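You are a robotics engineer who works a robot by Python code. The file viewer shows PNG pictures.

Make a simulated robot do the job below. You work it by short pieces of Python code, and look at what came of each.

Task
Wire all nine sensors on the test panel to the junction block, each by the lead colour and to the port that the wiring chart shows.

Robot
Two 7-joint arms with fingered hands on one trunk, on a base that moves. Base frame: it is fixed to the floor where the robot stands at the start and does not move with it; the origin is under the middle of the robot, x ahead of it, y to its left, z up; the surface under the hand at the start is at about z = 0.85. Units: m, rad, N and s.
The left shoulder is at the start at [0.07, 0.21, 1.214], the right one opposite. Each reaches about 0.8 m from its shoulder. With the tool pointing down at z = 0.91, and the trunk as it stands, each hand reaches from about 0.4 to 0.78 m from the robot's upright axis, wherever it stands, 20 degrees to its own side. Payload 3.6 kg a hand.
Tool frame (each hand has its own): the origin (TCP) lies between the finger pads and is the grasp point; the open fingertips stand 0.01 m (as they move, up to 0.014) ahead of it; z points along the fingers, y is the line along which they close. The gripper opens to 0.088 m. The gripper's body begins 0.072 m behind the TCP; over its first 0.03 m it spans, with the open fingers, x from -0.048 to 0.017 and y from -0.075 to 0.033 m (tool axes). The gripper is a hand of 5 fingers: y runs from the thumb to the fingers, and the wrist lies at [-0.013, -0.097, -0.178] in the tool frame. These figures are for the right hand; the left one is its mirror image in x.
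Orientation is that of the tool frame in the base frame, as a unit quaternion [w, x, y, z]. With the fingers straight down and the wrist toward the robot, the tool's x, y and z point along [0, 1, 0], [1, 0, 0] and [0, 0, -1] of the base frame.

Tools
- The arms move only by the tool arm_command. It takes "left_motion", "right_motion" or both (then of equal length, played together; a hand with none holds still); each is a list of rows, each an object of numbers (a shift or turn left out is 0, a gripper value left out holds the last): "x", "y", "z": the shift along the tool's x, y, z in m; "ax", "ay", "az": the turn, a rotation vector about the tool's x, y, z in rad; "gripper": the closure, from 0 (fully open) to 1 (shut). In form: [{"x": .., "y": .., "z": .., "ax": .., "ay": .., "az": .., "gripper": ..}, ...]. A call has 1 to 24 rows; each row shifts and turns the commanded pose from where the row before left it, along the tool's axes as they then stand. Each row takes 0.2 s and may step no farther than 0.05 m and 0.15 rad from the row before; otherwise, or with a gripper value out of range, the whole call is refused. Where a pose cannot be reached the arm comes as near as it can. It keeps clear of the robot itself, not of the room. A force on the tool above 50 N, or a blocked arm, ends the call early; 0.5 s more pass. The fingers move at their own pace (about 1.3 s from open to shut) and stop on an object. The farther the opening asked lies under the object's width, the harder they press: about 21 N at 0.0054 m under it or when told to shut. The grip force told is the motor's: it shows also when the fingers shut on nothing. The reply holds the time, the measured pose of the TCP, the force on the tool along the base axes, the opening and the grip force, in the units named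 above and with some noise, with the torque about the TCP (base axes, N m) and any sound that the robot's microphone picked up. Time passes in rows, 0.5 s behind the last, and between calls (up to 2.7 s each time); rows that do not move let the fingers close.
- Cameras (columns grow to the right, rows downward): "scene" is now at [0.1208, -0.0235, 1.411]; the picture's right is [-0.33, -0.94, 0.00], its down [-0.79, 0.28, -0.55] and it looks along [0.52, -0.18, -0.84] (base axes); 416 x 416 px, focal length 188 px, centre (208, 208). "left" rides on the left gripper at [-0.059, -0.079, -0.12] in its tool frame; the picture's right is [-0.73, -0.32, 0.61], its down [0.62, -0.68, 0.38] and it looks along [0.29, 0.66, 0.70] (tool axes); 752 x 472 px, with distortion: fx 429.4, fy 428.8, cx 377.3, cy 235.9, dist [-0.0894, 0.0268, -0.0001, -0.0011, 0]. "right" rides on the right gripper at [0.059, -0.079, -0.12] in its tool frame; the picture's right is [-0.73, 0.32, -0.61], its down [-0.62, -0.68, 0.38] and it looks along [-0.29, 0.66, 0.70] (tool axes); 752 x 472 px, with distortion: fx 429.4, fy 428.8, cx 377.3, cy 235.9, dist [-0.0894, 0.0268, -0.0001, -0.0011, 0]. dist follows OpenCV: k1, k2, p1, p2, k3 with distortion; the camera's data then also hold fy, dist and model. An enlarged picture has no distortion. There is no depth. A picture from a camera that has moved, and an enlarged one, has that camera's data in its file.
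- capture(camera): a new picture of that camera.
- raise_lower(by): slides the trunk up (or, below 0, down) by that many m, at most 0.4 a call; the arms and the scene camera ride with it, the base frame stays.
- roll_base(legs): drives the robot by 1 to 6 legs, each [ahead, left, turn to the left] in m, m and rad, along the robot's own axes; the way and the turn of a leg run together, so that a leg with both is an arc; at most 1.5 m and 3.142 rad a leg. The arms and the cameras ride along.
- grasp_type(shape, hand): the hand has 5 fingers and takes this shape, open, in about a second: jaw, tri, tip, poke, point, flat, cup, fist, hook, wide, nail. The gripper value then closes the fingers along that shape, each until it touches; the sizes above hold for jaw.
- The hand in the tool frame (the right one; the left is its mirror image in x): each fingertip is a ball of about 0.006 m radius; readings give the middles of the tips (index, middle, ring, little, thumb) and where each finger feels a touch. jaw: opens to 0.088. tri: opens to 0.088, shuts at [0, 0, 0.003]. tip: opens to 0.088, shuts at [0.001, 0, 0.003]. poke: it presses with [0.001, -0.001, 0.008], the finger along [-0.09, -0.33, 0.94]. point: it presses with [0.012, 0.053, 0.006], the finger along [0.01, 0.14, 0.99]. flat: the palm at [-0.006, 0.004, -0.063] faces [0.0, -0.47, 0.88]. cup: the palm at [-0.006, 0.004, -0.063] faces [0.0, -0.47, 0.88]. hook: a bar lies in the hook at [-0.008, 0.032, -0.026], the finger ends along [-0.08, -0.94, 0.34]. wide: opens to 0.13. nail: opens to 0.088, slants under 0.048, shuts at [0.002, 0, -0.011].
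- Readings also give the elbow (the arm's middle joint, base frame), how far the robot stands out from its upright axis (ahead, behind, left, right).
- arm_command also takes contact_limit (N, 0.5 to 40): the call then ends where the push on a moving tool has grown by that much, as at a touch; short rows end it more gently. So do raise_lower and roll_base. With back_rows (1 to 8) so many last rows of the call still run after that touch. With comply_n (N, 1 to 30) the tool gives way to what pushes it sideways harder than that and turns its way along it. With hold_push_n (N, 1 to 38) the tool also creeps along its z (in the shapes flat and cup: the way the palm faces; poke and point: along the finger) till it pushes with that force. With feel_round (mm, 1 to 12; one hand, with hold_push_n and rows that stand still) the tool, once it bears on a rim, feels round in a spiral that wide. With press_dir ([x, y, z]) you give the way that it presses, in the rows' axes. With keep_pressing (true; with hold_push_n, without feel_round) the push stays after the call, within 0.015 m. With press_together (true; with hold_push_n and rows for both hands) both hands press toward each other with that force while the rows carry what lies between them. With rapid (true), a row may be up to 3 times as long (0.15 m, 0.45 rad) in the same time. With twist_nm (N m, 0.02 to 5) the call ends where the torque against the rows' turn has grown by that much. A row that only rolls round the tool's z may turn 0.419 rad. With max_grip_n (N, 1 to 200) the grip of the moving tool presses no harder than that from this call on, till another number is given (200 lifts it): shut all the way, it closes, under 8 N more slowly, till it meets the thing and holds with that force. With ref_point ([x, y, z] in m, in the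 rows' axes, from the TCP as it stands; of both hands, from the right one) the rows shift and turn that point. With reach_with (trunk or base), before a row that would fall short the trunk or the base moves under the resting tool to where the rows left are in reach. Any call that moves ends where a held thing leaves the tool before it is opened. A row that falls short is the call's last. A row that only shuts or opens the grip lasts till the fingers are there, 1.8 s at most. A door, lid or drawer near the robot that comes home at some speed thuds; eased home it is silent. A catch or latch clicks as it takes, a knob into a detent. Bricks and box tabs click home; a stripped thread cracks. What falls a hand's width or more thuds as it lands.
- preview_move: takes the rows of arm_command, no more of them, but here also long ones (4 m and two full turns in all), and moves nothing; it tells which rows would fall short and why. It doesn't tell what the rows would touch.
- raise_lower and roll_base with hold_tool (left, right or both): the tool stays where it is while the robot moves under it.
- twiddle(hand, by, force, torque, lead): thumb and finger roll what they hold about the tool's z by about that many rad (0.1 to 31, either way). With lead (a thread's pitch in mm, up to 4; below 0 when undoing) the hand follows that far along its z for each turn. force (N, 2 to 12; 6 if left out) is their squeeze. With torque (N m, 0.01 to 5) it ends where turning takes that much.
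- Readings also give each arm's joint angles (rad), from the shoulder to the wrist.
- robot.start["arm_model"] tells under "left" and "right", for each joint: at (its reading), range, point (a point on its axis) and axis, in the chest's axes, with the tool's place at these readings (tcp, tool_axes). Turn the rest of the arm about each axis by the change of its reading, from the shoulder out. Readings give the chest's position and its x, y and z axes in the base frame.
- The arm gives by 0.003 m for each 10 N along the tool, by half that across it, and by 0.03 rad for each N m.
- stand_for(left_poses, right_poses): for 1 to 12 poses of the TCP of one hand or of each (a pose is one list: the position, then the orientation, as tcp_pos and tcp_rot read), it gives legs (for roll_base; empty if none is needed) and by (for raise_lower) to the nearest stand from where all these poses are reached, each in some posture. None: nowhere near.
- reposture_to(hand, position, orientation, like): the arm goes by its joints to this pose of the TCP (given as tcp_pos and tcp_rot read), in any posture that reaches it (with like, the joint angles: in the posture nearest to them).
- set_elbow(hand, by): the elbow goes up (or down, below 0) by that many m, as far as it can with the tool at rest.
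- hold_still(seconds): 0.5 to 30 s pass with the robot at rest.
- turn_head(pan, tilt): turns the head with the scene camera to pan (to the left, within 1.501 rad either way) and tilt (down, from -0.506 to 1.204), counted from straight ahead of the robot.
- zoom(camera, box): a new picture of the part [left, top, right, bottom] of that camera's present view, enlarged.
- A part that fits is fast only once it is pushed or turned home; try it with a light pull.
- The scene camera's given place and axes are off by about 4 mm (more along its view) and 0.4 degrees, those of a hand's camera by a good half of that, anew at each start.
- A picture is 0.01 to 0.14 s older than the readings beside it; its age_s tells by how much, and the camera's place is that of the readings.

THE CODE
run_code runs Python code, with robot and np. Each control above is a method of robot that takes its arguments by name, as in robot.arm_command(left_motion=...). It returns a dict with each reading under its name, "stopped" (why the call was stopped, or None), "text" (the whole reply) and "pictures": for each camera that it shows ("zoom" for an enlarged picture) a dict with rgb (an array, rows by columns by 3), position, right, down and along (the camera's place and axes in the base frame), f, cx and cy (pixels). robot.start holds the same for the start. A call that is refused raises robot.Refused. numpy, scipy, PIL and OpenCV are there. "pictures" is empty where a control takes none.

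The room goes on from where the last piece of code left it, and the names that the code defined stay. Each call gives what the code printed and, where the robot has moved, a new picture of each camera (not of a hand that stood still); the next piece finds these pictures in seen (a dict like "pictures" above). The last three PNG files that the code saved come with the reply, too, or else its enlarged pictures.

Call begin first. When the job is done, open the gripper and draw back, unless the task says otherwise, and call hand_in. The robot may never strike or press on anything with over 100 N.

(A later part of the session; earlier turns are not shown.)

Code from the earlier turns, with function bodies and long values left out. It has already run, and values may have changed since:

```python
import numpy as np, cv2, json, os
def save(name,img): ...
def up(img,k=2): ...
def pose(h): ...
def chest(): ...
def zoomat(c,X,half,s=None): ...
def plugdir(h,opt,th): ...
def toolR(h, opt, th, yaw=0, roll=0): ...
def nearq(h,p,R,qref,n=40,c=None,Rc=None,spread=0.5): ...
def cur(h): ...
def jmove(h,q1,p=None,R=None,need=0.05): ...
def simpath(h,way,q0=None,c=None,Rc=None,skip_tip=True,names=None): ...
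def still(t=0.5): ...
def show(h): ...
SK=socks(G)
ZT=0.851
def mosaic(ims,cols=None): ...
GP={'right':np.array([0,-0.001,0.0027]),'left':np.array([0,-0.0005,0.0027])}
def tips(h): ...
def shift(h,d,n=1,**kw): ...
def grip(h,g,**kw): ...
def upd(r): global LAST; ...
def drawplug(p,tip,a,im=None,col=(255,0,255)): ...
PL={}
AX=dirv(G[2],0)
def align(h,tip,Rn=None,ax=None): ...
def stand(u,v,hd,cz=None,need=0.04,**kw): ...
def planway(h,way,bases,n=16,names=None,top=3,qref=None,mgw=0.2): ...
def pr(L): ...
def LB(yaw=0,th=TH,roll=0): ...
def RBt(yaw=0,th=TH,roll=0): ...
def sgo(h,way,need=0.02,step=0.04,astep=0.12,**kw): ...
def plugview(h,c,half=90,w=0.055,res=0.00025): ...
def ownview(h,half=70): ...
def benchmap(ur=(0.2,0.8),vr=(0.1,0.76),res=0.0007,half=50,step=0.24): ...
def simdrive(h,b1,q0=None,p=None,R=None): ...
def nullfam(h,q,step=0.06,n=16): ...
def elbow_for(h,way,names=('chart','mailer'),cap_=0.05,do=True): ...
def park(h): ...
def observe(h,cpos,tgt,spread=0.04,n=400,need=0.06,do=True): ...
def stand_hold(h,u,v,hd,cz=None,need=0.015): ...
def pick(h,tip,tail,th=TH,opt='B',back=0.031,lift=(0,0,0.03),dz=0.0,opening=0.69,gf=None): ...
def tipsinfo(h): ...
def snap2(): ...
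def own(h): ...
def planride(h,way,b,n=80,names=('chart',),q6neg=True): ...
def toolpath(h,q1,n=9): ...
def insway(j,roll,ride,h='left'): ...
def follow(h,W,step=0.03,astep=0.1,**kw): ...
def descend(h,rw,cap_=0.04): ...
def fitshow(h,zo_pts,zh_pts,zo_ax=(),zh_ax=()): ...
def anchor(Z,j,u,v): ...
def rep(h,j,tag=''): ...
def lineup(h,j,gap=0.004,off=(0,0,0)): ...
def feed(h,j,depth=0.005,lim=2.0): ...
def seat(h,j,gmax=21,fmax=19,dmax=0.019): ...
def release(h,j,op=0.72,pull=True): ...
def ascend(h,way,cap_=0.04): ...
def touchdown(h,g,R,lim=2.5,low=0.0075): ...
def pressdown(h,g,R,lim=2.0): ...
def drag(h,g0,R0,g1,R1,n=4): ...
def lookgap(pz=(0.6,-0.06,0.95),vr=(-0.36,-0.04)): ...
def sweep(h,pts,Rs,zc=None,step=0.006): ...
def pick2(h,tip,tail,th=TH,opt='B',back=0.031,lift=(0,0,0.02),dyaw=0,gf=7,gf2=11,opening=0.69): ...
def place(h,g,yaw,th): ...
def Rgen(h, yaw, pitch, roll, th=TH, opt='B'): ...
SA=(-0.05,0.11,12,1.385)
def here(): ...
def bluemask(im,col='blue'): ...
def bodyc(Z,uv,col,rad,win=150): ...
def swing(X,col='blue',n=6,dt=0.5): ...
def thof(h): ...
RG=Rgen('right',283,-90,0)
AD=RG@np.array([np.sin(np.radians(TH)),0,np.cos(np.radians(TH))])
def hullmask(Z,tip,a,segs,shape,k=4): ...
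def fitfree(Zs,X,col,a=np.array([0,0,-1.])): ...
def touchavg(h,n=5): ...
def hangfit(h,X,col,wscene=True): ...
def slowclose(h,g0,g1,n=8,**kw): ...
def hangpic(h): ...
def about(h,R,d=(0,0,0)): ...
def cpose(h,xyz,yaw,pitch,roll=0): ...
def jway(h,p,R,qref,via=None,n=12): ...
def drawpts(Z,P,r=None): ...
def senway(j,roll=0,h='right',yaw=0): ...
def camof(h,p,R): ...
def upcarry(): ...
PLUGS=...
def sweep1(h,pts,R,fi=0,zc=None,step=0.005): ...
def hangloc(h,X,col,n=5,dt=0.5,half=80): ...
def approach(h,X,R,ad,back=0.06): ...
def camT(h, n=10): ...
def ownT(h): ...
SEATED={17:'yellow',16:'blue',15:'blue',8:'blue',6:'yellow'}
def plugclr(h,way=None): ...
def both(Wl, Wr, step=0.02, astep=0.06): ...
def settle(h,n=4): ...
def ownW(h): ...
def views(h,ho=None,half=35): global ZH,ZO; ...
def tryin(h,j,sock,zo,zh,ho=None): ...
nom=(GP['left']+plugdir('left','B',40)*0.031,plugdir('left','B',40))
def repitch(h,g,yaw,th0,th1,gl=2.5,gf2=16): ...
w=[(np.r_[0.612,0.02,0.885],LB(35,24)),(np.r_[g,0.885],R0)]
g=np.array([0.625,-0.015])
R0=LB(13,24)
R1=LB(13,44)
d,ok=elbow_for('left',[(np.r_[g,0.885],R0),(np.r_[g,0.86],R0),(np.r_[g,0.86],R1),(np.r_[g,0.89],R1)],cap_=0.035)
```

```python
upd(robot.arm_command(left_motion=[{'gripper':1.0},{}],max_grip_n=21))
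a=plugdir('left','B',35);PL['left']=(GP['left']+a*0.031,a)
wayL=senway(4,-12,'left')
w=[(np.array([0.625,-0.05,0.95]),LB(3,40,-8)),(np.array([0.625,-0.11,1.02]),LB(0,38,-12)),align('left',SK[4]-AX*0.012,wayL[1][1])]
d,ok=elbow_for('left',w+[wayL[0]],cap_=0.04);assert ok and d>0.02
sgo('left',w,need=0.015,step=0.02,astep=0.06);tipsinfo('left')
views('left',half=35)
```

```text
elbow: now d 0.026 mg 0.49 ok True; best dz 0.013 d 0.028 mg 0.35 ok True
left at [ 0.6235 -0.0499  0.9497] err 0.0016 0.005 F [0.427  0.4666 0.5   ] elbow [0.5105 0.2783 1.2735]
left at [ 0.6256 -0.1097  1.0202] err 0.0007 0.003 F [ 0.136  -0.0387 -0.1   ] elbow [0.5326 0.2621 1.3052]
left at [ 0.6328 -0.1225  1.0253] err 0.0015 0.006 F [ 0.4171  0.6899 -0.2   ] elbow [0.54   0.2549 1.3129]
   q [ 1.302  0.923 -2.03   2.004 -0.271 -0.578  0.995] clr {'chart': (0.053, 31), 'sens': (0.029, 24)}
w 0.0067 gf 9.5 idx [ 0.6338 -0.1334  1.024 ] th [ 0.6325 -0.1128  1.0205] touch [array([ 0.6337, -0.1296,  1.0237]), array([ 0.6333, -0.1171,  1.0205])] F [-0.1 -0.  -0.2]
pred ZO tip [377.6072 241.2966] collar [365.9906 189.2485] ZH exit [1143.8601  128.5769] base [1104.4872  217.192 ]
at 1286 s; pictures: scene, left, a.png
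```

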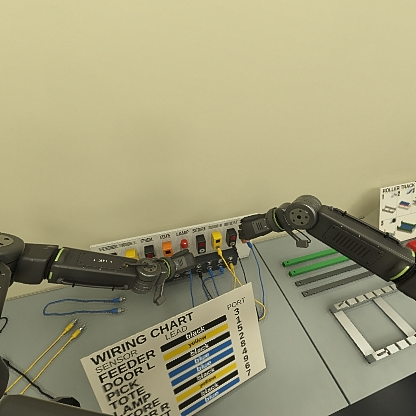

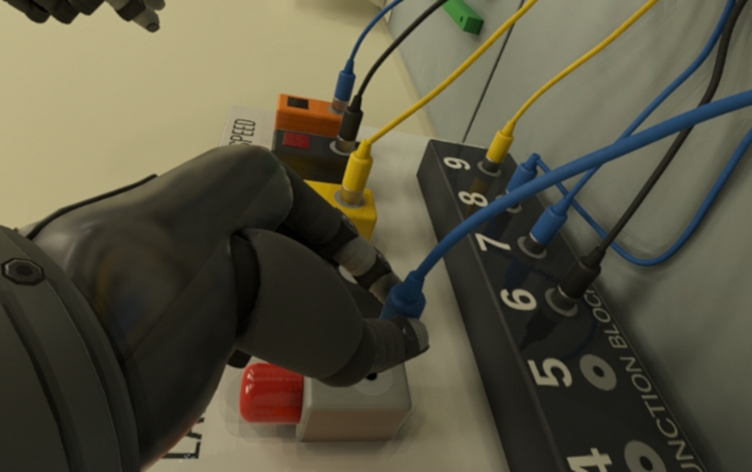

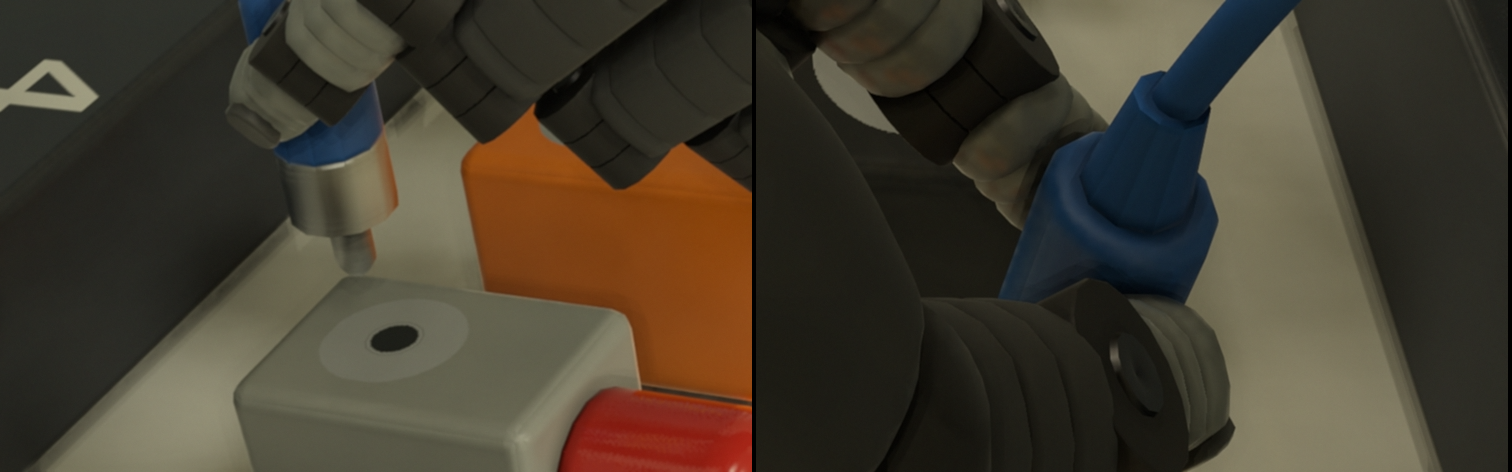

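```python
tryin('left',4,(394,339),[(355,255,0.0025),(343,207,0.010),(329,142,0.0195)],[(1175,98,0.051),(1131,201,0.041)])
```

```text
anchor px [-8.5635  4.7601] mm [-1.1579  0.6436]
tip [ 0.6662 -0.1234  1.022 ] yaw 2.3 pitch 2.3 grip behind tip 0.0328 off [-0.0002  0.0021  0.0017] cost 4.7 tool (array([0.0254, 0.0005, 0.0219]), array([ 0.8465, -0.0304,  0.5315]))
theta_eff 32.1, side -1.7
lined tip-sock [-4.2 -0.3  0.2] yaw -0.1 pit 0.2 F [-0.1  0.1 -0.2] w 0.0063 gf 9.7
fed tip-sock [ 4.8 -0.2 -1. ] yaw -0.1 pit 0.2 F [-1.9 -0.3  0.1] w 0.0058 gf 10.1
at 1294 s; pictures: scene, left, a.png, b.png
```

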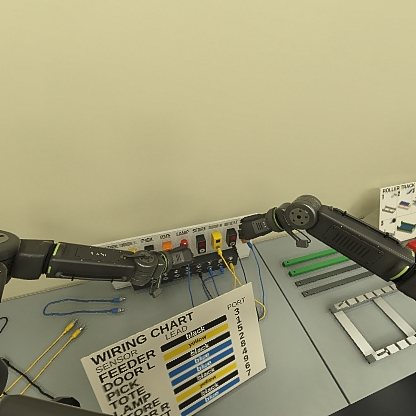

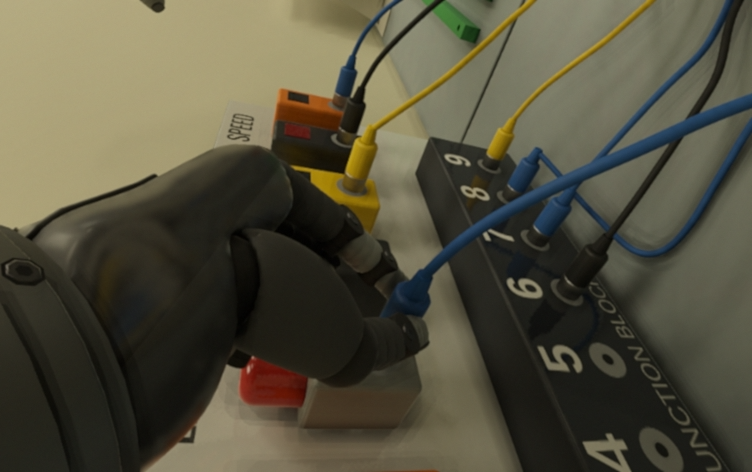

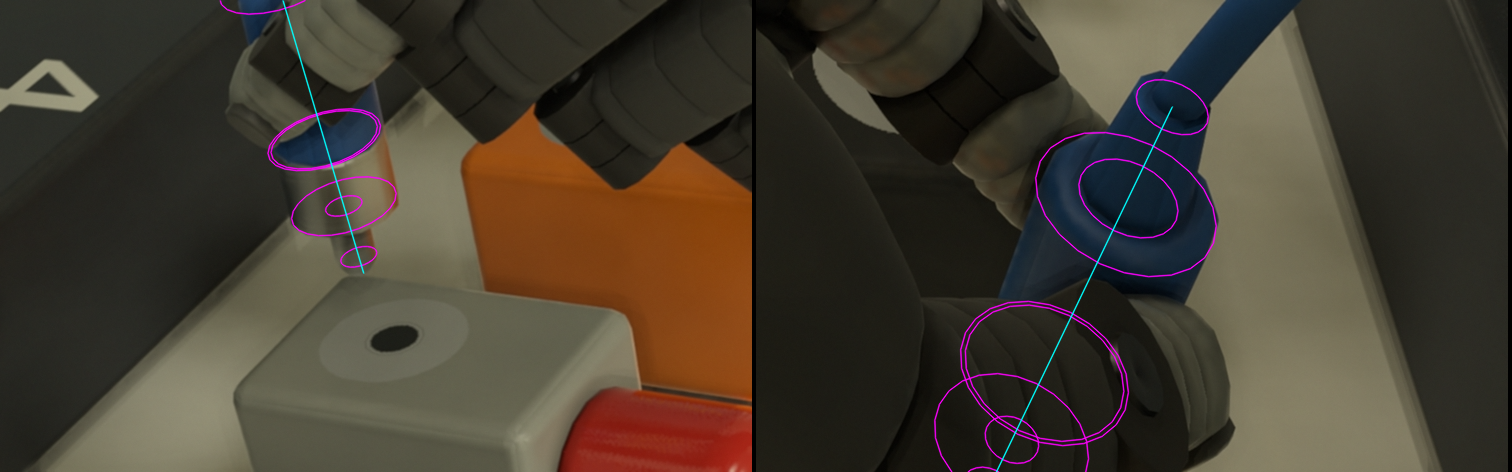

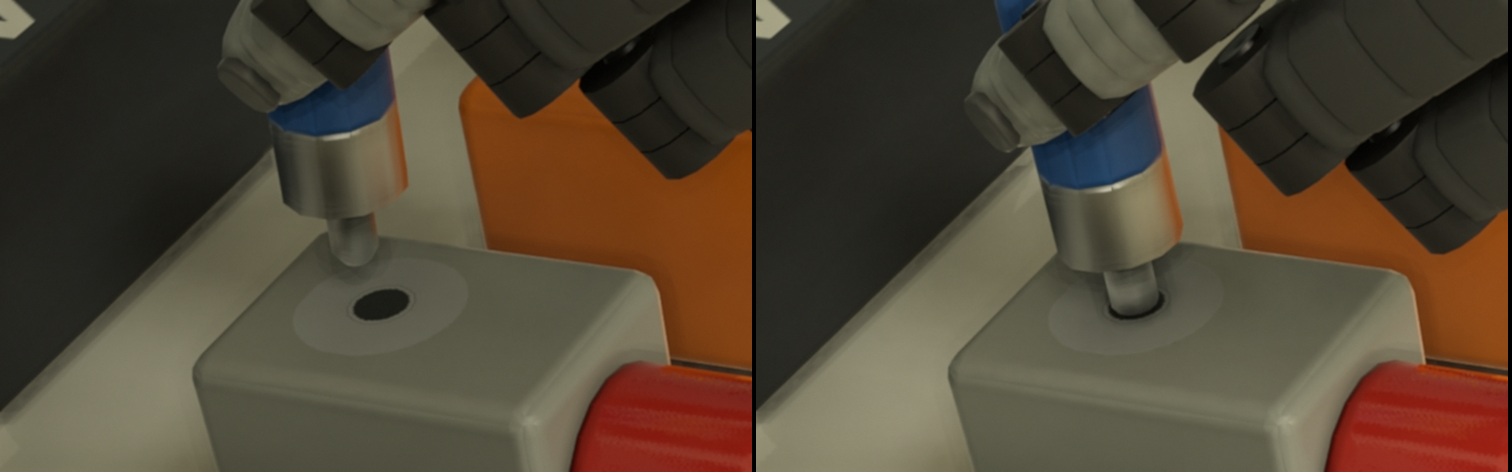

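```python
ok=seat('left',4);print(ok);Z1=zoomat('right',SK[4]-AX*0.008,45)
if ok:
    release('left',4);SEATED[4]='blue'
    ascend('left',[(np.array([0.62,-0.12,1.10]),LB(0,38,-10)),(np.array([0.61,-0.12,1.2]),LB(-15,40,-5))])
Z2=zoomat('right',SK[4]-AX*0.02,60);save('a.png',mosaic([Z1['rgb'],Z2['rgb']]))
```

```text
[] tip-sock [ 4.3 -1.6 -0.9] yaw -0.2 pit 0.2 F [-2.3 -0.5  0. ] w 0.005 gf 21.1
[] tip-sock [ 4.3 -1.  -0.1] yaw -0.2 pit -0.0 F [-4.1 -1.1  0.4] w 0.0046 gf 21.1
[] tip-sock [ 5.7 -1.5  0.3] yaw -0.2 pit -0.0 F [-6.1 -0.6 -0.8] w 0.0046 gf 21.5
[] tip-sock [ 5.6 -2.2 -0. ] yaw -0.2 pit -0.0 F [-7.  -0.8 -0.4] w 0.0046 gf 21.1
[] tip-sock [ 6.2 -1.7  0.1] yaw -0.1 pit -0.0 F [-8.6  0.1 -0.7] w 0.0046 gf 21.1
[] tip-sock [ 8.5 -2.1 -0.1] yaw -0.4 pit -0.1 F [-10.3  -0.2  -0.2] w 0.0048 gf 20.9
[] tip-sock [ 9.  -2.  -0.2] yaw -0.4 pit -0.1 F [-11.4   0.1   0. ] w 0.0048 gf 21.3
[] tip-sock [ 8.3 -1.2 -1.6] yaw -0.4 pit -0.1 F [-12.6   0.5   0.2] w 0.005 gf 21.1
['heard: snap'] tip-sock [11.6 -2.2 -0.3] yaw -0.2 pit -0.0 F [-10.8   0.7  -0.2] w 0.005 gf 20.9
True
pull tip-sock [ 8.3  0.  -0.9] yaw -0.0 pit 0.2 F [ 3.3  1.6 -0.6] w 0.0046 gf 20.8
HOLDS
[]
elbow: now d 0.038 mg 0.17 ok True; best dz -0.007 d 0.038 mg 0.21 ok True
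   want [ 1.4059  0.9679 -2.0348  1.998  -0.0962 -0.443   0.8804] got [ 1.422  0.956 -2.065  1.993 -0.131 -0.445  0.925]
left at [ 0.6193 -0.1216  1.1013] err 0.0022 0.003 F [ 0.8062 -0.0091  0.5   ] elbow [0.5438 0.2627 1.3574]
   q [ 1.532  0.967 -2.096  2.218 -0.023 -0.723  0.82 ] clr {'chart': (0.037, 31), 'sens': (0.054, 17)}
elbow: now d 0.037 mg 0.21 ok True; best dz 0.000 d 0.037 mg 0.21 ok True
left at [ 0.6094 -0.1205  1.1994] err 0.0010 0.008 F [-0.5144 -0.5152 -0.1   ] elbow [0.5186 0.2866 1.4431]
   q [ 2.039  1.035 -2.278  2.316  0.546 -0.459  0.344] clr {}
at 1316 s; pictures: scene, left, a.png
```

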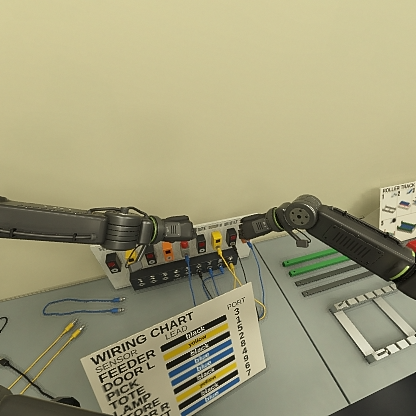

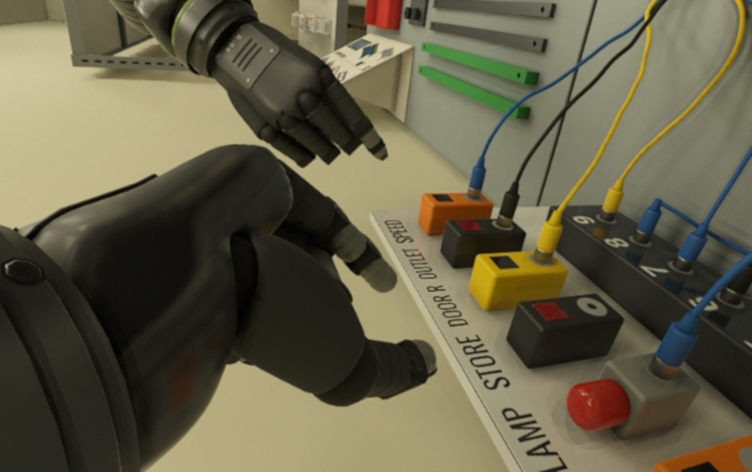

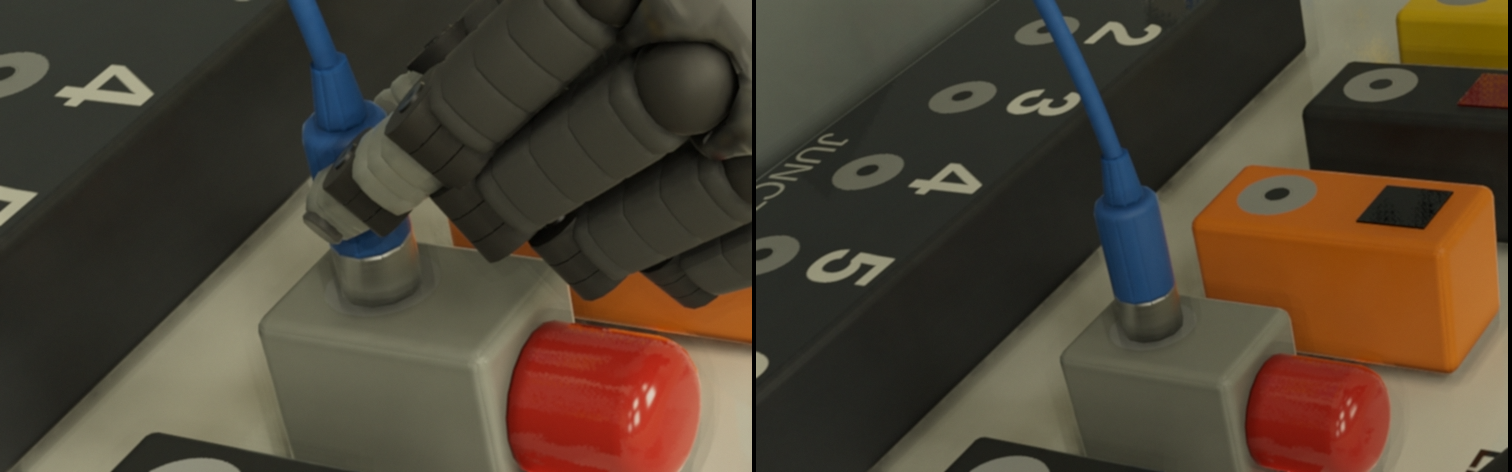

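```python
keep=dict(SEATED)
SEATED.update({j:'x' for j in range(18)})
for j in(13,12,11,10,9):
    del SEATED[j]
    for roll in(-30,-22,-10,0):
        R=LB(0,40,roll);print('port',j-8,'roll',roll,plugclr('left',[(SK[j]-[0.021,0,-0.002],R)]))
    SEATED[j]='x'
SEATED=keep
def toSA():
    upcarry()
    pl,Rl=cpose('left',(0.54,0.18,-0.05),5,10);W,s,dist=jway('left',pl,Rl,[1.3,0.9,-1.3,2.1,0.7,-0.8,-0.2]);assert s['mincl']>0.04
    pr_,Rr_=cpose('right',(0.52,-0.22,-0.05),15,10);W2,s,dist=jway('right',pr_,Rr_,cur('right'));assert s['mincl']>0.04
    follow('right',W2,step=0.04,astep=0.12);follow('left',W,step=0.04,astep=0.12)
    stand(*SA);upd(robot.turn_head(pan=0.45,tilt=0.8))
toSA();save('a.png',benchmap((0.18,0.78),(0.05,0.76)))
```

```text
port 5 roll -30 {14: (0.02, 0), 4: (0.029, 10), 2: (0.025, 14), 3: (0.026, 12), 11: (0.018, 5), 12: (-0.01, 3)}
port 5 roll -22 {14: (0.019, 0), 4: (0.02, 10), 2: (0.019, 14), 3: (0.02, 12), 11: (0.023, 5), 12: (-0.007, 3)}
port 5 roll -10 {14: (0.014, 2), 4: (0.014, 10), 2: (0.02, 14), 3: (0.008, 14), 12: (-0.001, 3)}
port 5 roll 0 {14: (0.008, 2), 4: (0.011, 12), 2: (0.029, 14), 3: (0.002, 14), 12: (0.006, 3)}
port 4 roll -30 {1: (0.029, 14), 2: (0.029, 13), 3: (0.021, 10), 10: (0.018, 5), 11: (-0.01, 3), 13: (0.02, 0)}
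port 4 roll -22 {1: (0.026, 14), 2: (0.017, 14), 3: (0.016, 10), 10: (0.023, 5), 11: (-0.007, 3), 13: (0.019, 0)}
port 4 roll -10 {2: (0.005, 14), 3: (0.015, 12), 11: (-0.001, 3), 13: (0.014, 2)}
port 4 roll 0 {4: (0.027, 10), 2: (0.004, 14), 3: (0.006, 12), 11: (0.006, 3), 13: (0.008, 2)}
port 3 roll -30 {1: (0.025, 14), 2: (0.019, 10), 9: (0.018, 5), 10: (-0.01, 3), 12: (0.02, 0)}
port 3 roll -22 {1: (0.014, 14), 2: (0.018, 10), 9: (0.023, 5), 10: (-0.007, 3), 12: (0.019, 0)}
port 3 roll -10 {1: (0.007, 14), 2: (0.01, 12), 3: (0.026, 10), 10: (-0.001, 3), 12: (0.014, 2)}
port 3 roll 0 {1: (0.01, 14), 2: (0.005, 13), 3: (0.018, 10), 10: (0.006, 3), 12: (0.008, 2)}
port 2 roll -30 {0: (0.023, 14), 1: (0.023, 10), 9: (-0.01, 3), 11: (0.02, 0)}
port 2 roll -22 {0: (0.015, 14), 1: (0.019, 12), 2: (0.028, 10), 9: (-0.007, 3), 11: (0.019, 0)}
port 2 roll -10 {0: (0.012, 14), 1: (0.011, 13), 2: (0.017, 10), 9: (-0.001, 3), 11: (0.014, 2)}
port 2 roll 0 {0: (0.02, 14), 1: (0.004, 14), 2: (0.015, 10), 9: (0.006, 3), 11: (0.008, 2)}
port 1 roll -30 {0: (0.026, 12), 1: (0.027, 10), 10: (0.02, 0)}
port 1 roll -22 {0: (0.02, 13), 1: (0.019, 10), 10: (0.019, 0)}
port 1 roll -10 {0: (0.007, 14), 1: (0.014, 10), 10: (0.014, 2)}
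port 1 roll 0 {0: (0.002, 14), 1: (0.01, 12), 10: (0.008, 2)}
left at [ 0.6107 -0.1207  1.2587] err 0.0018 0.000 F [ 0.3305 -0.3883  0.3   ] elbow [0.5086 0.3005 1.455 ]
   q [ 2.154  1.068 -2.168  2.327  0.962 -0.515  0.054] clr {}
right at [ 0.6049 -0.3176  1.2555] err 0.0049 0.000 F [ 0.5927 -0.2424  1.2   ] elbow [ 0.2495 -0.5171  1.332 ]
   q [ 1.337  0.679 -1.134  1.756  1.571 -1.11  -1.288] clr {}
left q1 [ 1.4256  1.1357 -1.1502  2.096   1.3571 -0.8611 -0.7561] sim {'err': np.float64(0.0002), 'mg': 0.21, 'cl': {}, 'q': array([ 2.3693,  1.0705, -2.2721,  2.0959,  1.5099, -0.4286, -0.6573]), 'mincl': 0.079} score 0.079 hands 0.19..0.24 zmin 1.27
right q1 [ 1.2227  1.2392 -0.9177  1.9374  1.9786 -0.9524 -1.5407] sim {'err': np.float64(0.0), 'mg': 0.31, 'cl': {}, 'q': array([ 1.1768,  1.2267, -0.86  ,  1.9373,  1.9599, -0.9713, -1.531 ]), 'mincl': 0.171} score 0.117 hands 0.21..0.36 zmin 1.27
right at [ 0.5015 -0.4569  1.3301] err 0.0038
   q [ 1.171  1.234 -0.867  1.939  1.969 -0.96  -1.55 ] clr {}
left at [ 0.6852 -0.0986  1.3316] err 0.0011
   q [ 2.25   1.115 -2.126  2.105  1.475 -0.497 -0.665] clr {}
base [-0.0451  0.1184 11.5102] chest [-0.0385  0.1153  1.3842]
stand [-0.0451  0.1184 11.5102] 1.3842 clear (0.089, 'wall')
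at 1331 s; pictures: scene, right, left, a.png
```

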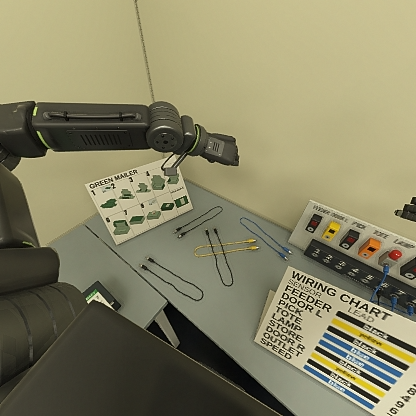

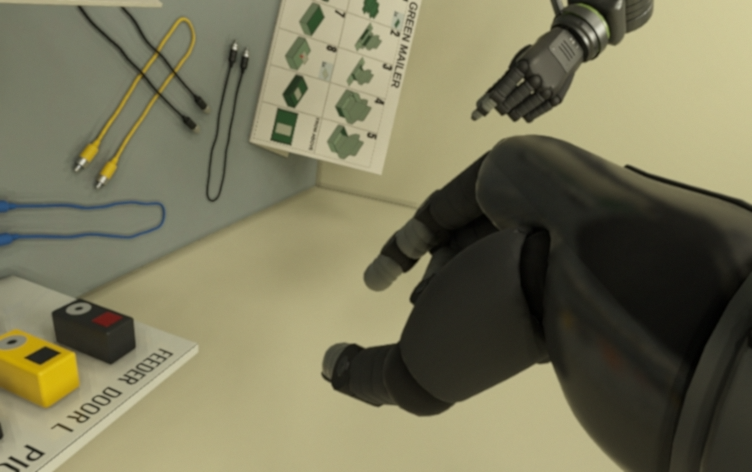

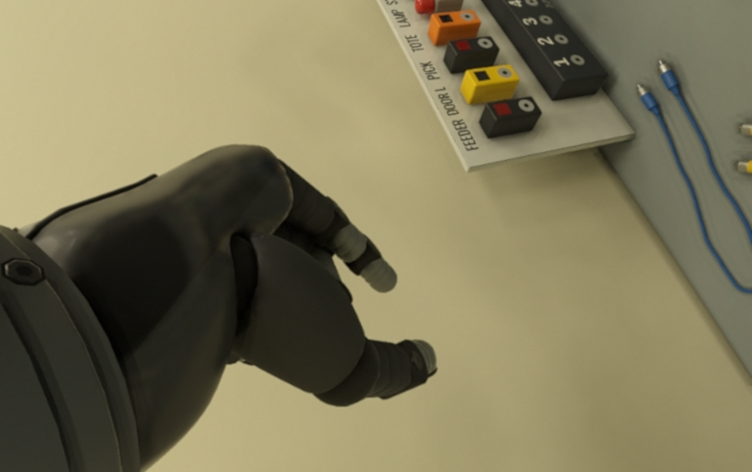

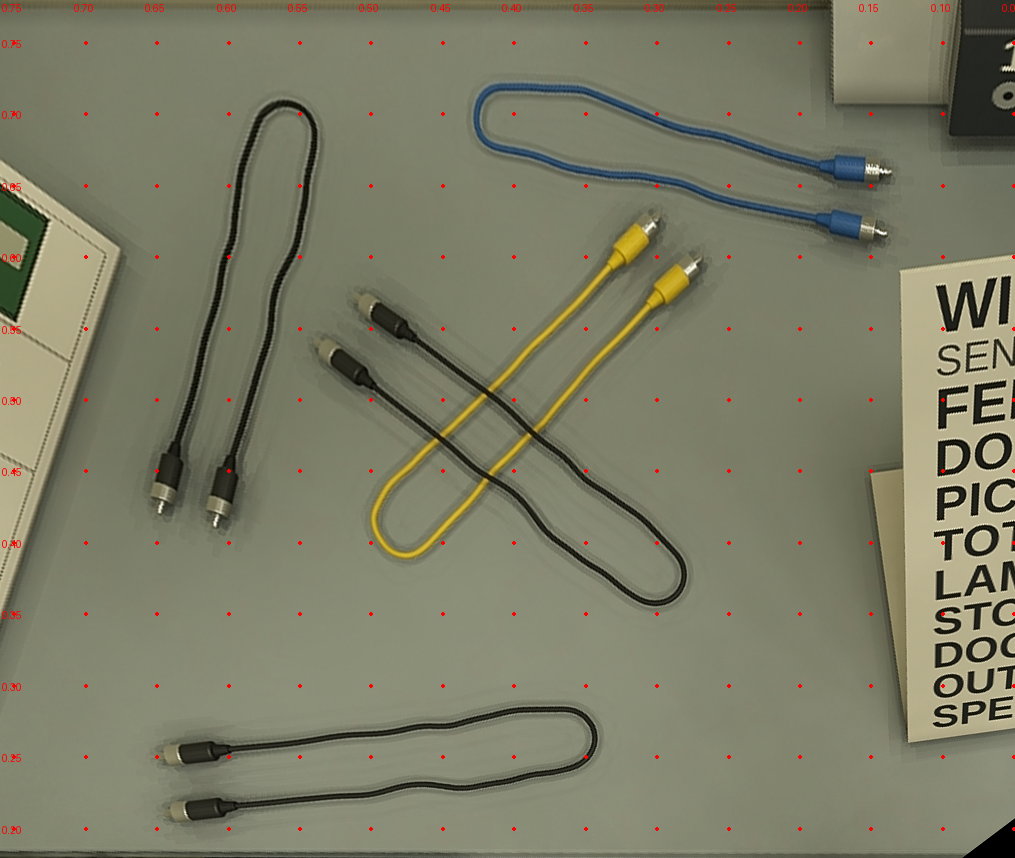

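```python
b=here();bases=[b]*2+[(b[0],b[1],b[2],1.3),(0.03,0.11,12,1.335),(0.03,0.11,12,1.385),(0.03,0.11,22,1.335)]
for k in('K2a','K2b'):
    g,yaw=PLUGS[k];R=LB(yaw,48);p=np.r_[g,ZT+0.0068]-R@GP['left']
    print(k);pr(planway('left',[(p,R),(p+[0,0,0.08],R)],bases,n=16,names=['chart','wall','mailer','mailer2','bench'],top=4,mgw=0.1,qref=np.array([0.9,0.7,-1.4,1.4,0.3,-0.6,0.0])))
```

```text
K2a
(0.03, 0.11, 22, 1.335) [ 0.68  0.46 -1.22  1.14 -0.18 -0.4   0.17] -> [ 0.81  0.61 -1.3   1.44  0.06 -0.59  0.08] d 0.026 mg 0.82 jump 0.12
(np.float64(-0.045083802245860255), np.float64(0.11842234069235488), np.float64(11.51019568948373), 1.3) [ 0.57  0.45 -0.77  1.11  0.08 -0.45 -0.33] -> [ 0.62  0.57 -0.78  1.39  0.22 -0.68 -0.36] d 0.026 mg 0.74 jump 0.11
(0.03, 0.11, 12, 1.385) [ 0.33  0.42 -0.63  1.07 -0.21 -0.26 -0.2 ] -> [ 0.35  0.61 -0.71  1.44 -0.01 -0.52 -0.22] d 0.026 mg 0.82 jump 0.14
(0.03, 0.11, 12, 1.335) [ 0.22  0.37 -0.36  1.32  0.13 -0.43 -0.73] -> [ 0.21  0.45 -0.34  1.61  0.19 -0.69 -0.71] d 0.026 mg 0.72 jump 0.11
K2b
(0.03, 0.11, 22, 1.335) [ 0.58  0.56 -1.11  1.24 -0.13 -0.37  0.06] -> [ 0.71  0.72 -1.19  1.54  0.08 -0.56 -0.  ] d 0.026 mg 0.85 jump 0.11
(0.03, 0.11, 12, 1.335) [ 0.36  0.73 -0.88  1.4  -0.21 -0.41  0.14] -> [ 0.46  0.91 -0.94  1.68  0.01 -0.59  0.07] d 0.026 mg 0.82 jump 0.1
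(np.float64(-0.045083802245860255), np.float64(0.11842234069235488), np.float64(11.51019568948373), 1.3) [ 0.98  0.71 -1.68  1.24 -0.22 -0.47  0.73] -> [ 1.2   0.84 -1.78  1.5   0.04 -0.57  0.56] d 0.026 mg 0.78 jump 0.1
(np.float64(-0.045083802245860255), np.float64(0.11842234069235488), np.float64(11.51019568948373), np.float64(1.3847)) [ 0.5   0.34 -0.64  0.78  0.01 -0.13 -0.42] -> [ 0.46  0.53 -0.69  1.22  0.14 -0.43 -0.4 ] d 0.026 mg 0.74 jump 0.18
at 1331 s; pictures: none, as the robot has not moved
```

```python
stand(*here()[:3],1.32)
g,yaw=PLUGS['K2b'];R=LB(yaw,48);p=np.r_[g,0.915]
q,_=nearq('left',p,R,np.array([0.9,0.75,-1.3,1.45,0.1,-0.6,0.1]));print(q)
grip('left',0.69);jmove('left',q,p,R);show('left')
save('a.png',plugview('left',[*g,ZT+0.007],half=100,w=0.05))
```

```text
base [-0.0451  0.1184 11.5102] chest [-0.0407  0.1156  1.3847]
stand [-0.0451  0.1184 11.5102] 1.3216 clear (0.159, 'chart')
[ 0.7782  0.7793 -1.2576  1.3799  0.0254 -0.506   0.2085]
left at [0.5239 0.5191 0.9157] q [0.754, 0.782, -1.22, 1.396, 0.026, -0.511, 0.182]
   q [ 0.754  0.782 -1.22   1.396  0.026 -0.511  0.182] clr {'bench': (0.059, 17)}
at 1336 s; pictures: scene, right, left, a.png
```

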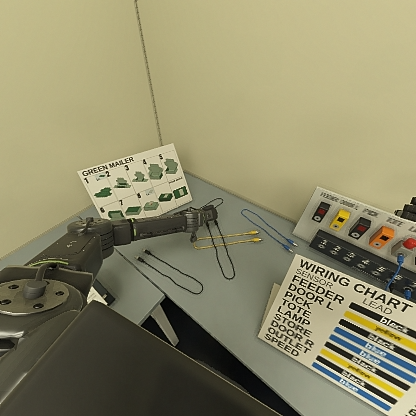

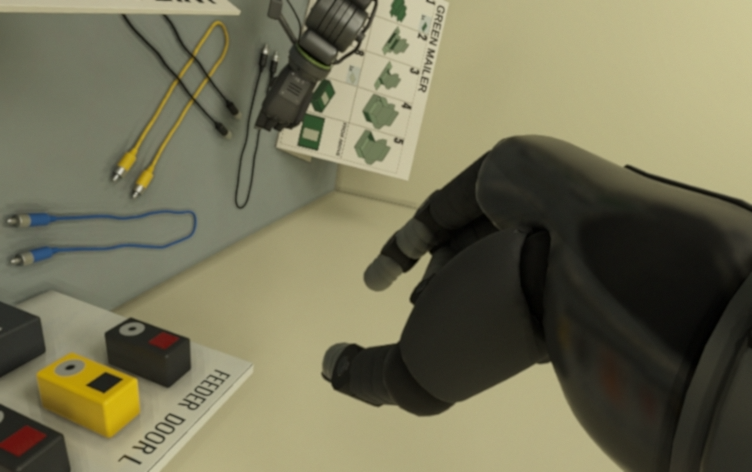

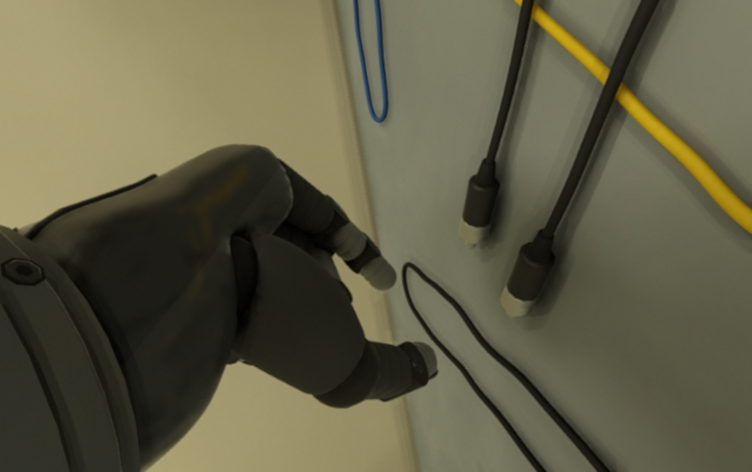

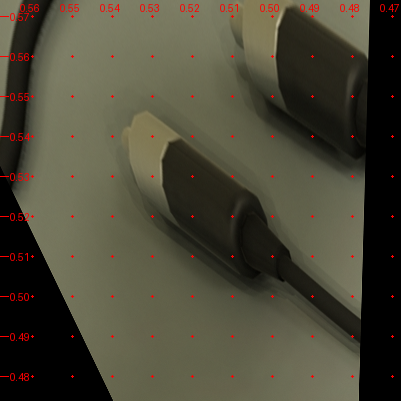

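```python
ok=pick2('left',(0.5407,0.5375),(0.509,0.4978),th=47,gf=9,gf2=19);show('left')
save('a.png',drawplug(ownT('left'),*nom))
```

```text
elbow: now d 0.186 mg 0.94 ok True; best dz 0.000 d 0.186 mg 0.94 ok True
STOPPED: stopped in row 10 (left hand): the force on the tool changed by as much as was asked; the commanded pose now lies on the row's line, as far along as the tool got
w 0.0289 gf 0.2 idx [0.5386 0.5032 0.8565] th [0.5065 0.5273 0.8566] touch [None, array([0.5061, 0.5319, 0.8489])] F [0.  0.1 1. ]
w 0.0079 gf 8.5 idx [0.5291 0.5103 0.8557] th [0.5125 0.5221 0.8573] touch [array([0.5281, 0.511 , 0.8538]), array([0.5151, 0.5195, 0.8561])] F [ 0.4 -0.2  1.8]
w 0.0054 gf 8.6 idx [0.5284 0.5084 0.88  ] th [0.5115 0.5214 0.882 ] touch [array([0.5255, 0.5111, 0.8806]), array([0.5145, 0.5189, 0.8813])] F [-0.   0.3  0.1]
HELD
   q [ 0.698  0.73  -1.189  1.306 -0.028 -0.445  0.199] clr {'bench': (0.027, 17)}
at 1347 s; pictures: scene, left, a.png
```

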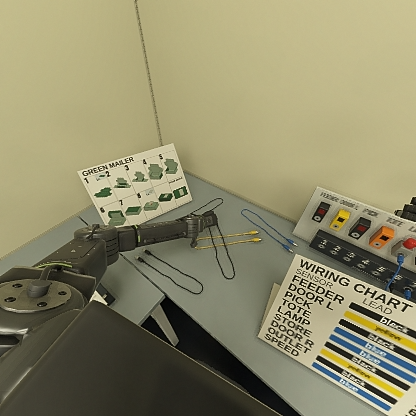

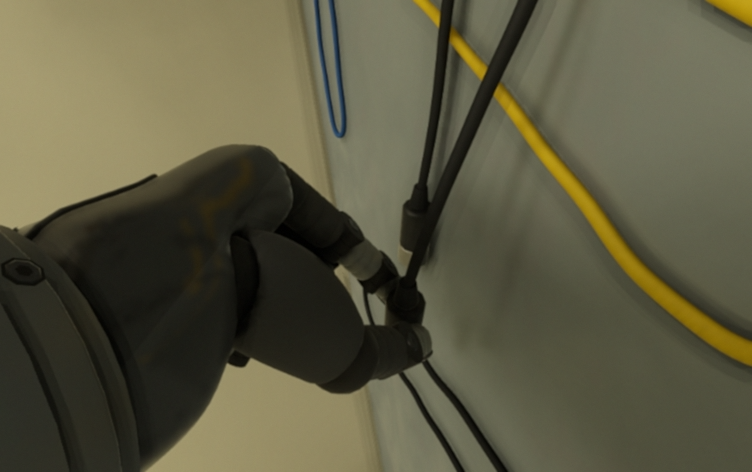

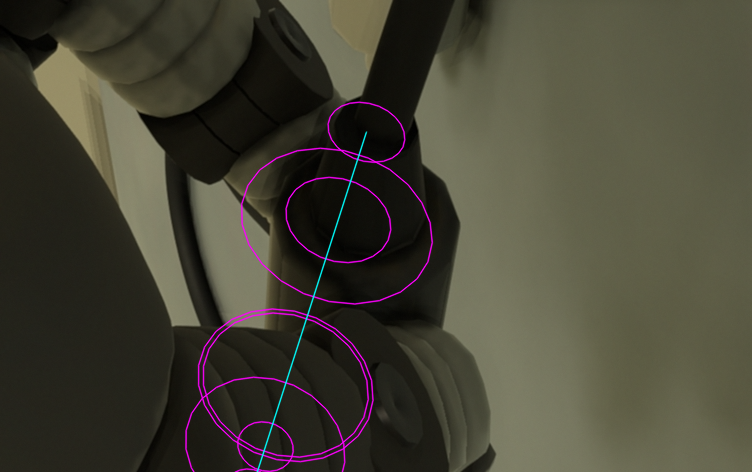

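```python
W=[(np.array([0.515,0.505,0.98]),Rgen('left',48,15,0)),(np.array([0.51,0.49,1.12]),Rgen('left',38,35,0))]
print(simpath('left',W));follow('left',W,step=0.015,astep=0.05);tipsinfo('left')
upd(robot.raise_lower(by=float(1.385-chest()[0][2])))
HANG=(np.array([0.44,0.375,1.655]),Rgen('left',0,80,0))
W=[(np.array([0.51,0.47,1.30]),Rgen('left',25,58,0)),(np.array([0.51,0.46,1.39]),Rgen('left',15,70,0))]
W2=[(np.array([0.505,0.455,1.46]),Rgen('left',12,74,0))]
for k in(W,W+W2,W+W2+[HANG]): print(simpath('left',k))
follow('left',W,step=0.015,astep=0.05);tipsinfo('left');upd(robot.turn_head(pan=0.35,tilt=0.6))
save('a.png',drawplug(ownT('left'),*nom))
```

```text
{'err': np.float64(0.0), 'mg': 0.57, 'cl': {}, 'q': array([ 0.8389,  1.0558, -1.146 ,  1.9455, -0.1683, -0.6372,  0.0245]), 'mincl': 0.07}
left at [0.5113 0.4894 1.1197] err 0.0014
   q [ 0.827  1.052 -1.129  1.955 -0.159 -0.649  0.007] clr {}
w 0.0054 gf 8.8 idx [0.5177 0.4851 1.116 ] th [0.5047 0.501  1.1162] touch [array([0.5163, 0.4883, 1.1156]), array([0.5076, 0.4983, 1.1162])] F [-0.   0.3  0.1]
{'err': np.float64(0.0002), 'mg': 0.5, 'cl': {}, 'q': array([ 0.735 ,  1.0775, -0.6761,  1.9644, -0.7678, -0.0745,  0.2415]), 'mincl': 0.256}
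{'err': np.float64(0.0002), 'mg': 0.5, 'cl': {}, 'q': array([ 0.9485,  1.1187, -0.7536,  1.9552, -0.7003, -0.0263,  0.2741]), 'mincl': 0.256}
{'err': np.float64(0.0002), 'mg': 0.5, 'cl': {}, 'q': array([ 2.0007,  1.1472, -1.4305,  1.9698, -0.3619, -0.0037,  0.4216]), 'mincl': 0.256}
left at [0.5087 0.4605 1.3887] err 0.0019
   q [ 0.716  1.084 -0.654  1.981 -0.716 -0.075  0.187] clr {}
w 0.0046 gf 8.9 idx [0.5151 0.4539 1.3876] th [0.5081 0.4728 1.3903] touch [array([0.514 , 0.456 , 1.3891]), array([0.5085, 0.4703, 1.3903])] F [-0.   0.3  0.1]
at 1358 s; pictures: scene, right, left, a.png
```

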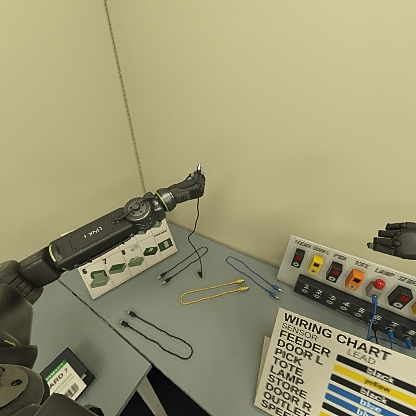

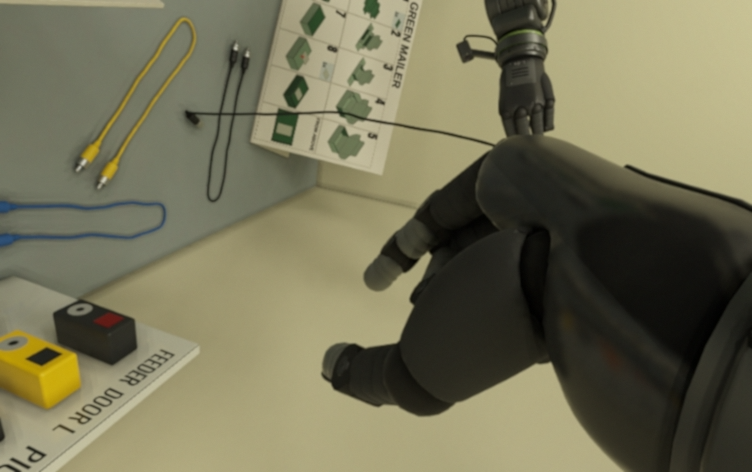

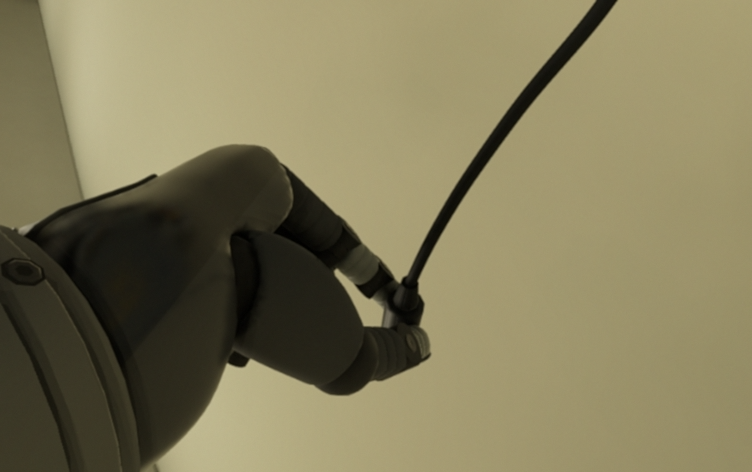

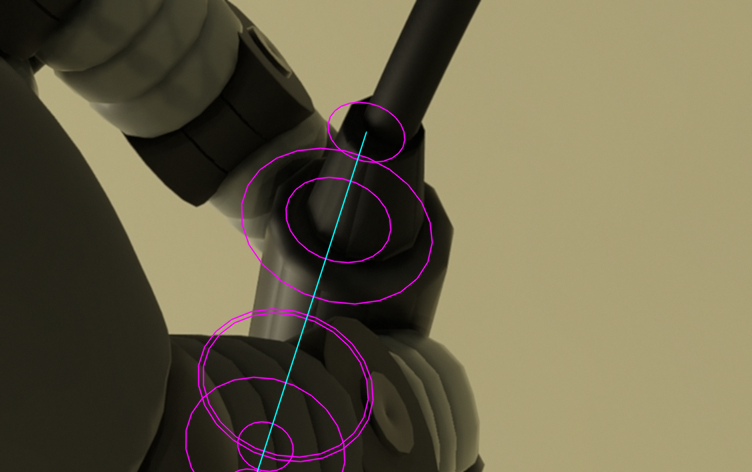

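```python
follow('left',W2,step=0.004,astep=0.03)
follow('left',[HANG],step=0.008,astep=0.03);tipsinfo('left')
def towait(X0):
    grip('right',0.5);pw=X0-RG@GP['right']-AD*0.06
    q,_=nearq('right',pw+[0,0,0.1],RG,np.array([0.9,0.45,-1.1,1.75,0.5,-0.8,1.5]))
    jmove('right',q,pw+[0,0,0.1],RG,need=0.05);sgo('right',[(pw,RG)],need=0.015,step=0.02)
X0=np.array([0.44,0.378,1.09]);towait(X0);still(10)
X1=hangloc('right',X0,'black',5);tipsinfo('left')
```

```text
left at [0.5076 0.4539 1.4613] err 0.0032
   q [ 0.97   1.129 -0.773  1.969 -0.627 -0.044  0.211] clr {}
left at [0.44   0.3746 1.655 ] err 0.0004
   q [ 2.042  1.154 -1.466  1.984 -0.25  -0.016  0.323] clr {}
w 0.0043 gf 8.9 idx [0.445  0.367  1.6571] th [0.4429 0.3865 1.6546] touch [array([0.443 , 0.369 , 1.6556]), array([0.4439, 0.3834, 1.6552])] F [-0.   0.3  0.1]
right at [0.4552 0.3192 1.1917] q [0.909, 0.38, -1.059, 1.852, 0.606, -0.962, 1.557]
right at [0.4549 0.3149 1.0909] err 0.0030 0.002 F [ 0.9908 -0.1352 -0.3   ] elbow [ 0.2892 -0.1215  1.1766]
   q [ 0.742  0.379 -1.119  1.705  0.468 -0.726  1.511] clr {'chart': (0.019, 30)}
mean [0.4316 0.3716 1.0873] range mm [0.2 0.3 0.3]
w 0.0053 gf 8.6 idx [0.4444 0.3681 1.6548] th [0.442  0.389  1.6551] touch [array([0.444 , 0.3712, 1.6555]), array([0.4431, 0.3852, 1.6546])] F [-0.1 -0.7 -0.9]
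at 1393 s; pictures: scene, right, left, a.png
```

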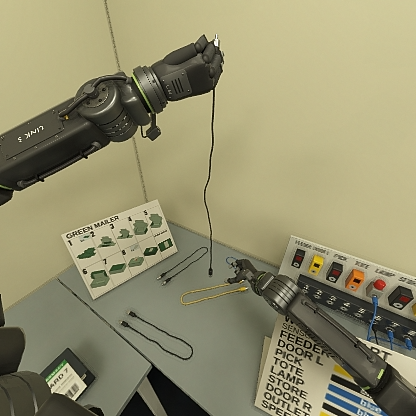

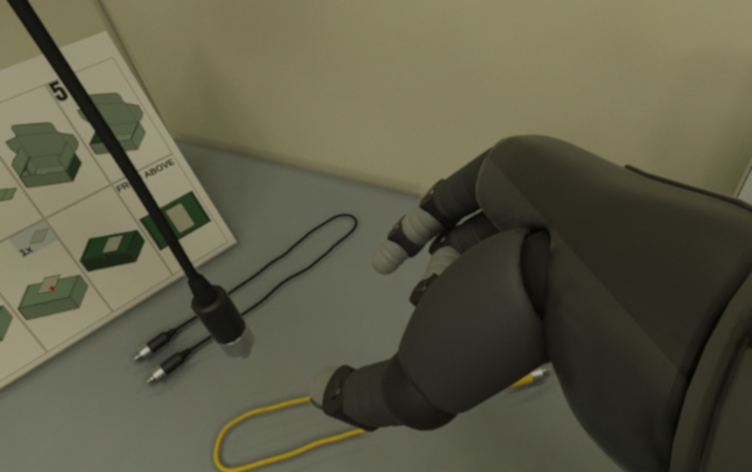

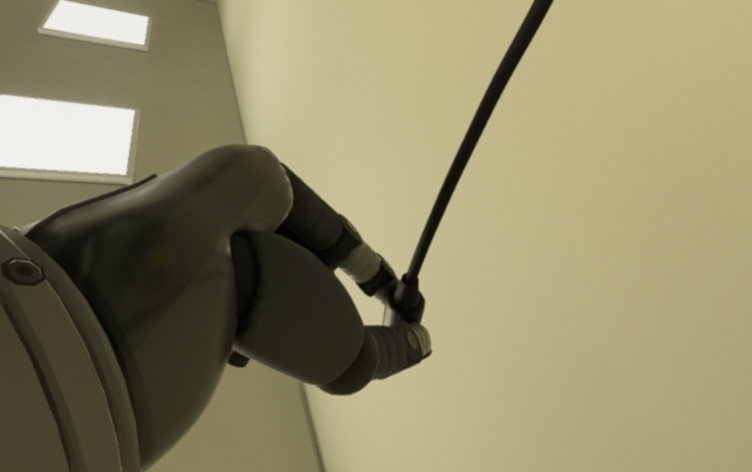

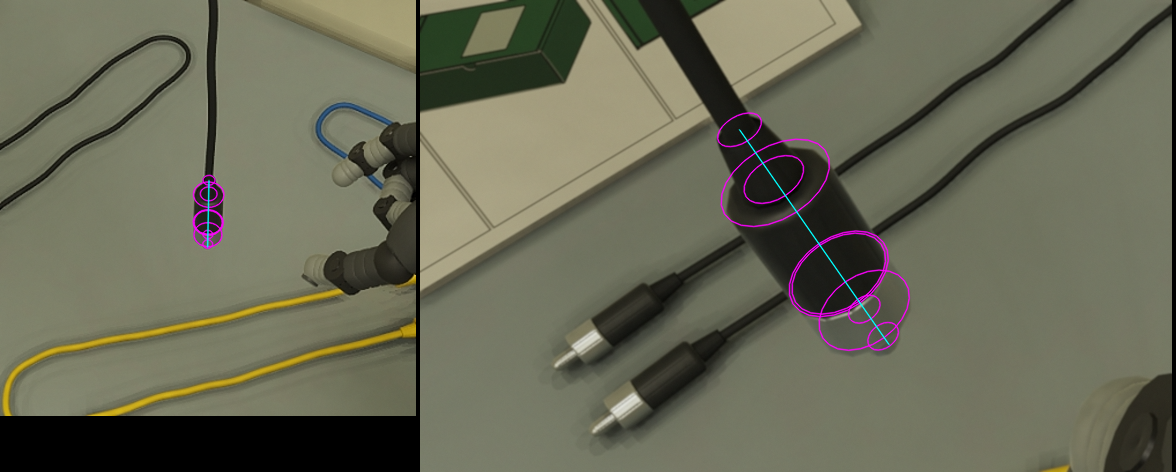

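```python
def inhand(h,col):
    Z=ownT(h);a=PL[h][1]
    Xt=fitfree([Z],GP[h]+a*0.001,col,a);e=Xt-a*0.001-GP[h];dn=np.array([-np.sign(a[0])*a[2],0,abs(a[0])])
    print('offset mm: along %.1f  y %.1f  outward %.1f'%(e@a*1000,e[1]*1000,e@dn*1000))
    zs=zoomat('scene',tips(h)[[0,4]].mean(0),35)
    save('a.png',mosaic([up(zs['rgb'][130:286,130:286],3),drawplug(Z,Xt+a*0.03,a,drawplug(Z,*PL[h]),(0,255,0))]));return e,a,dn
pg=approach('right',X1,RG,AD);e,a,dn=inhand('right','black')
```

```text
right at [0.4398 0.3358 1.0907] err 0.0018 0.007 F [0.2226 1.0395 0.2   ] elbow [ 0.2848 -0.1047  1.171 ]
   q [ 0.719  0.318 -1.117  1.7    0.403 -0.763  1.538] clr {'chart': (0.033, 30)}
w 0.0431 gf 0.0 idx [0.4605 0.378  1.0865] th [0.4063 0.3641 1.0871] touch [None, None] F [ 0.3 -0.1  0.2]
plug centre [-0.0012 -0.0023  0.0071] score 318
offset mm: along 2.7  y -1.3  outward 2.6
at 1399 s; pictures: scene, right, a.png
```

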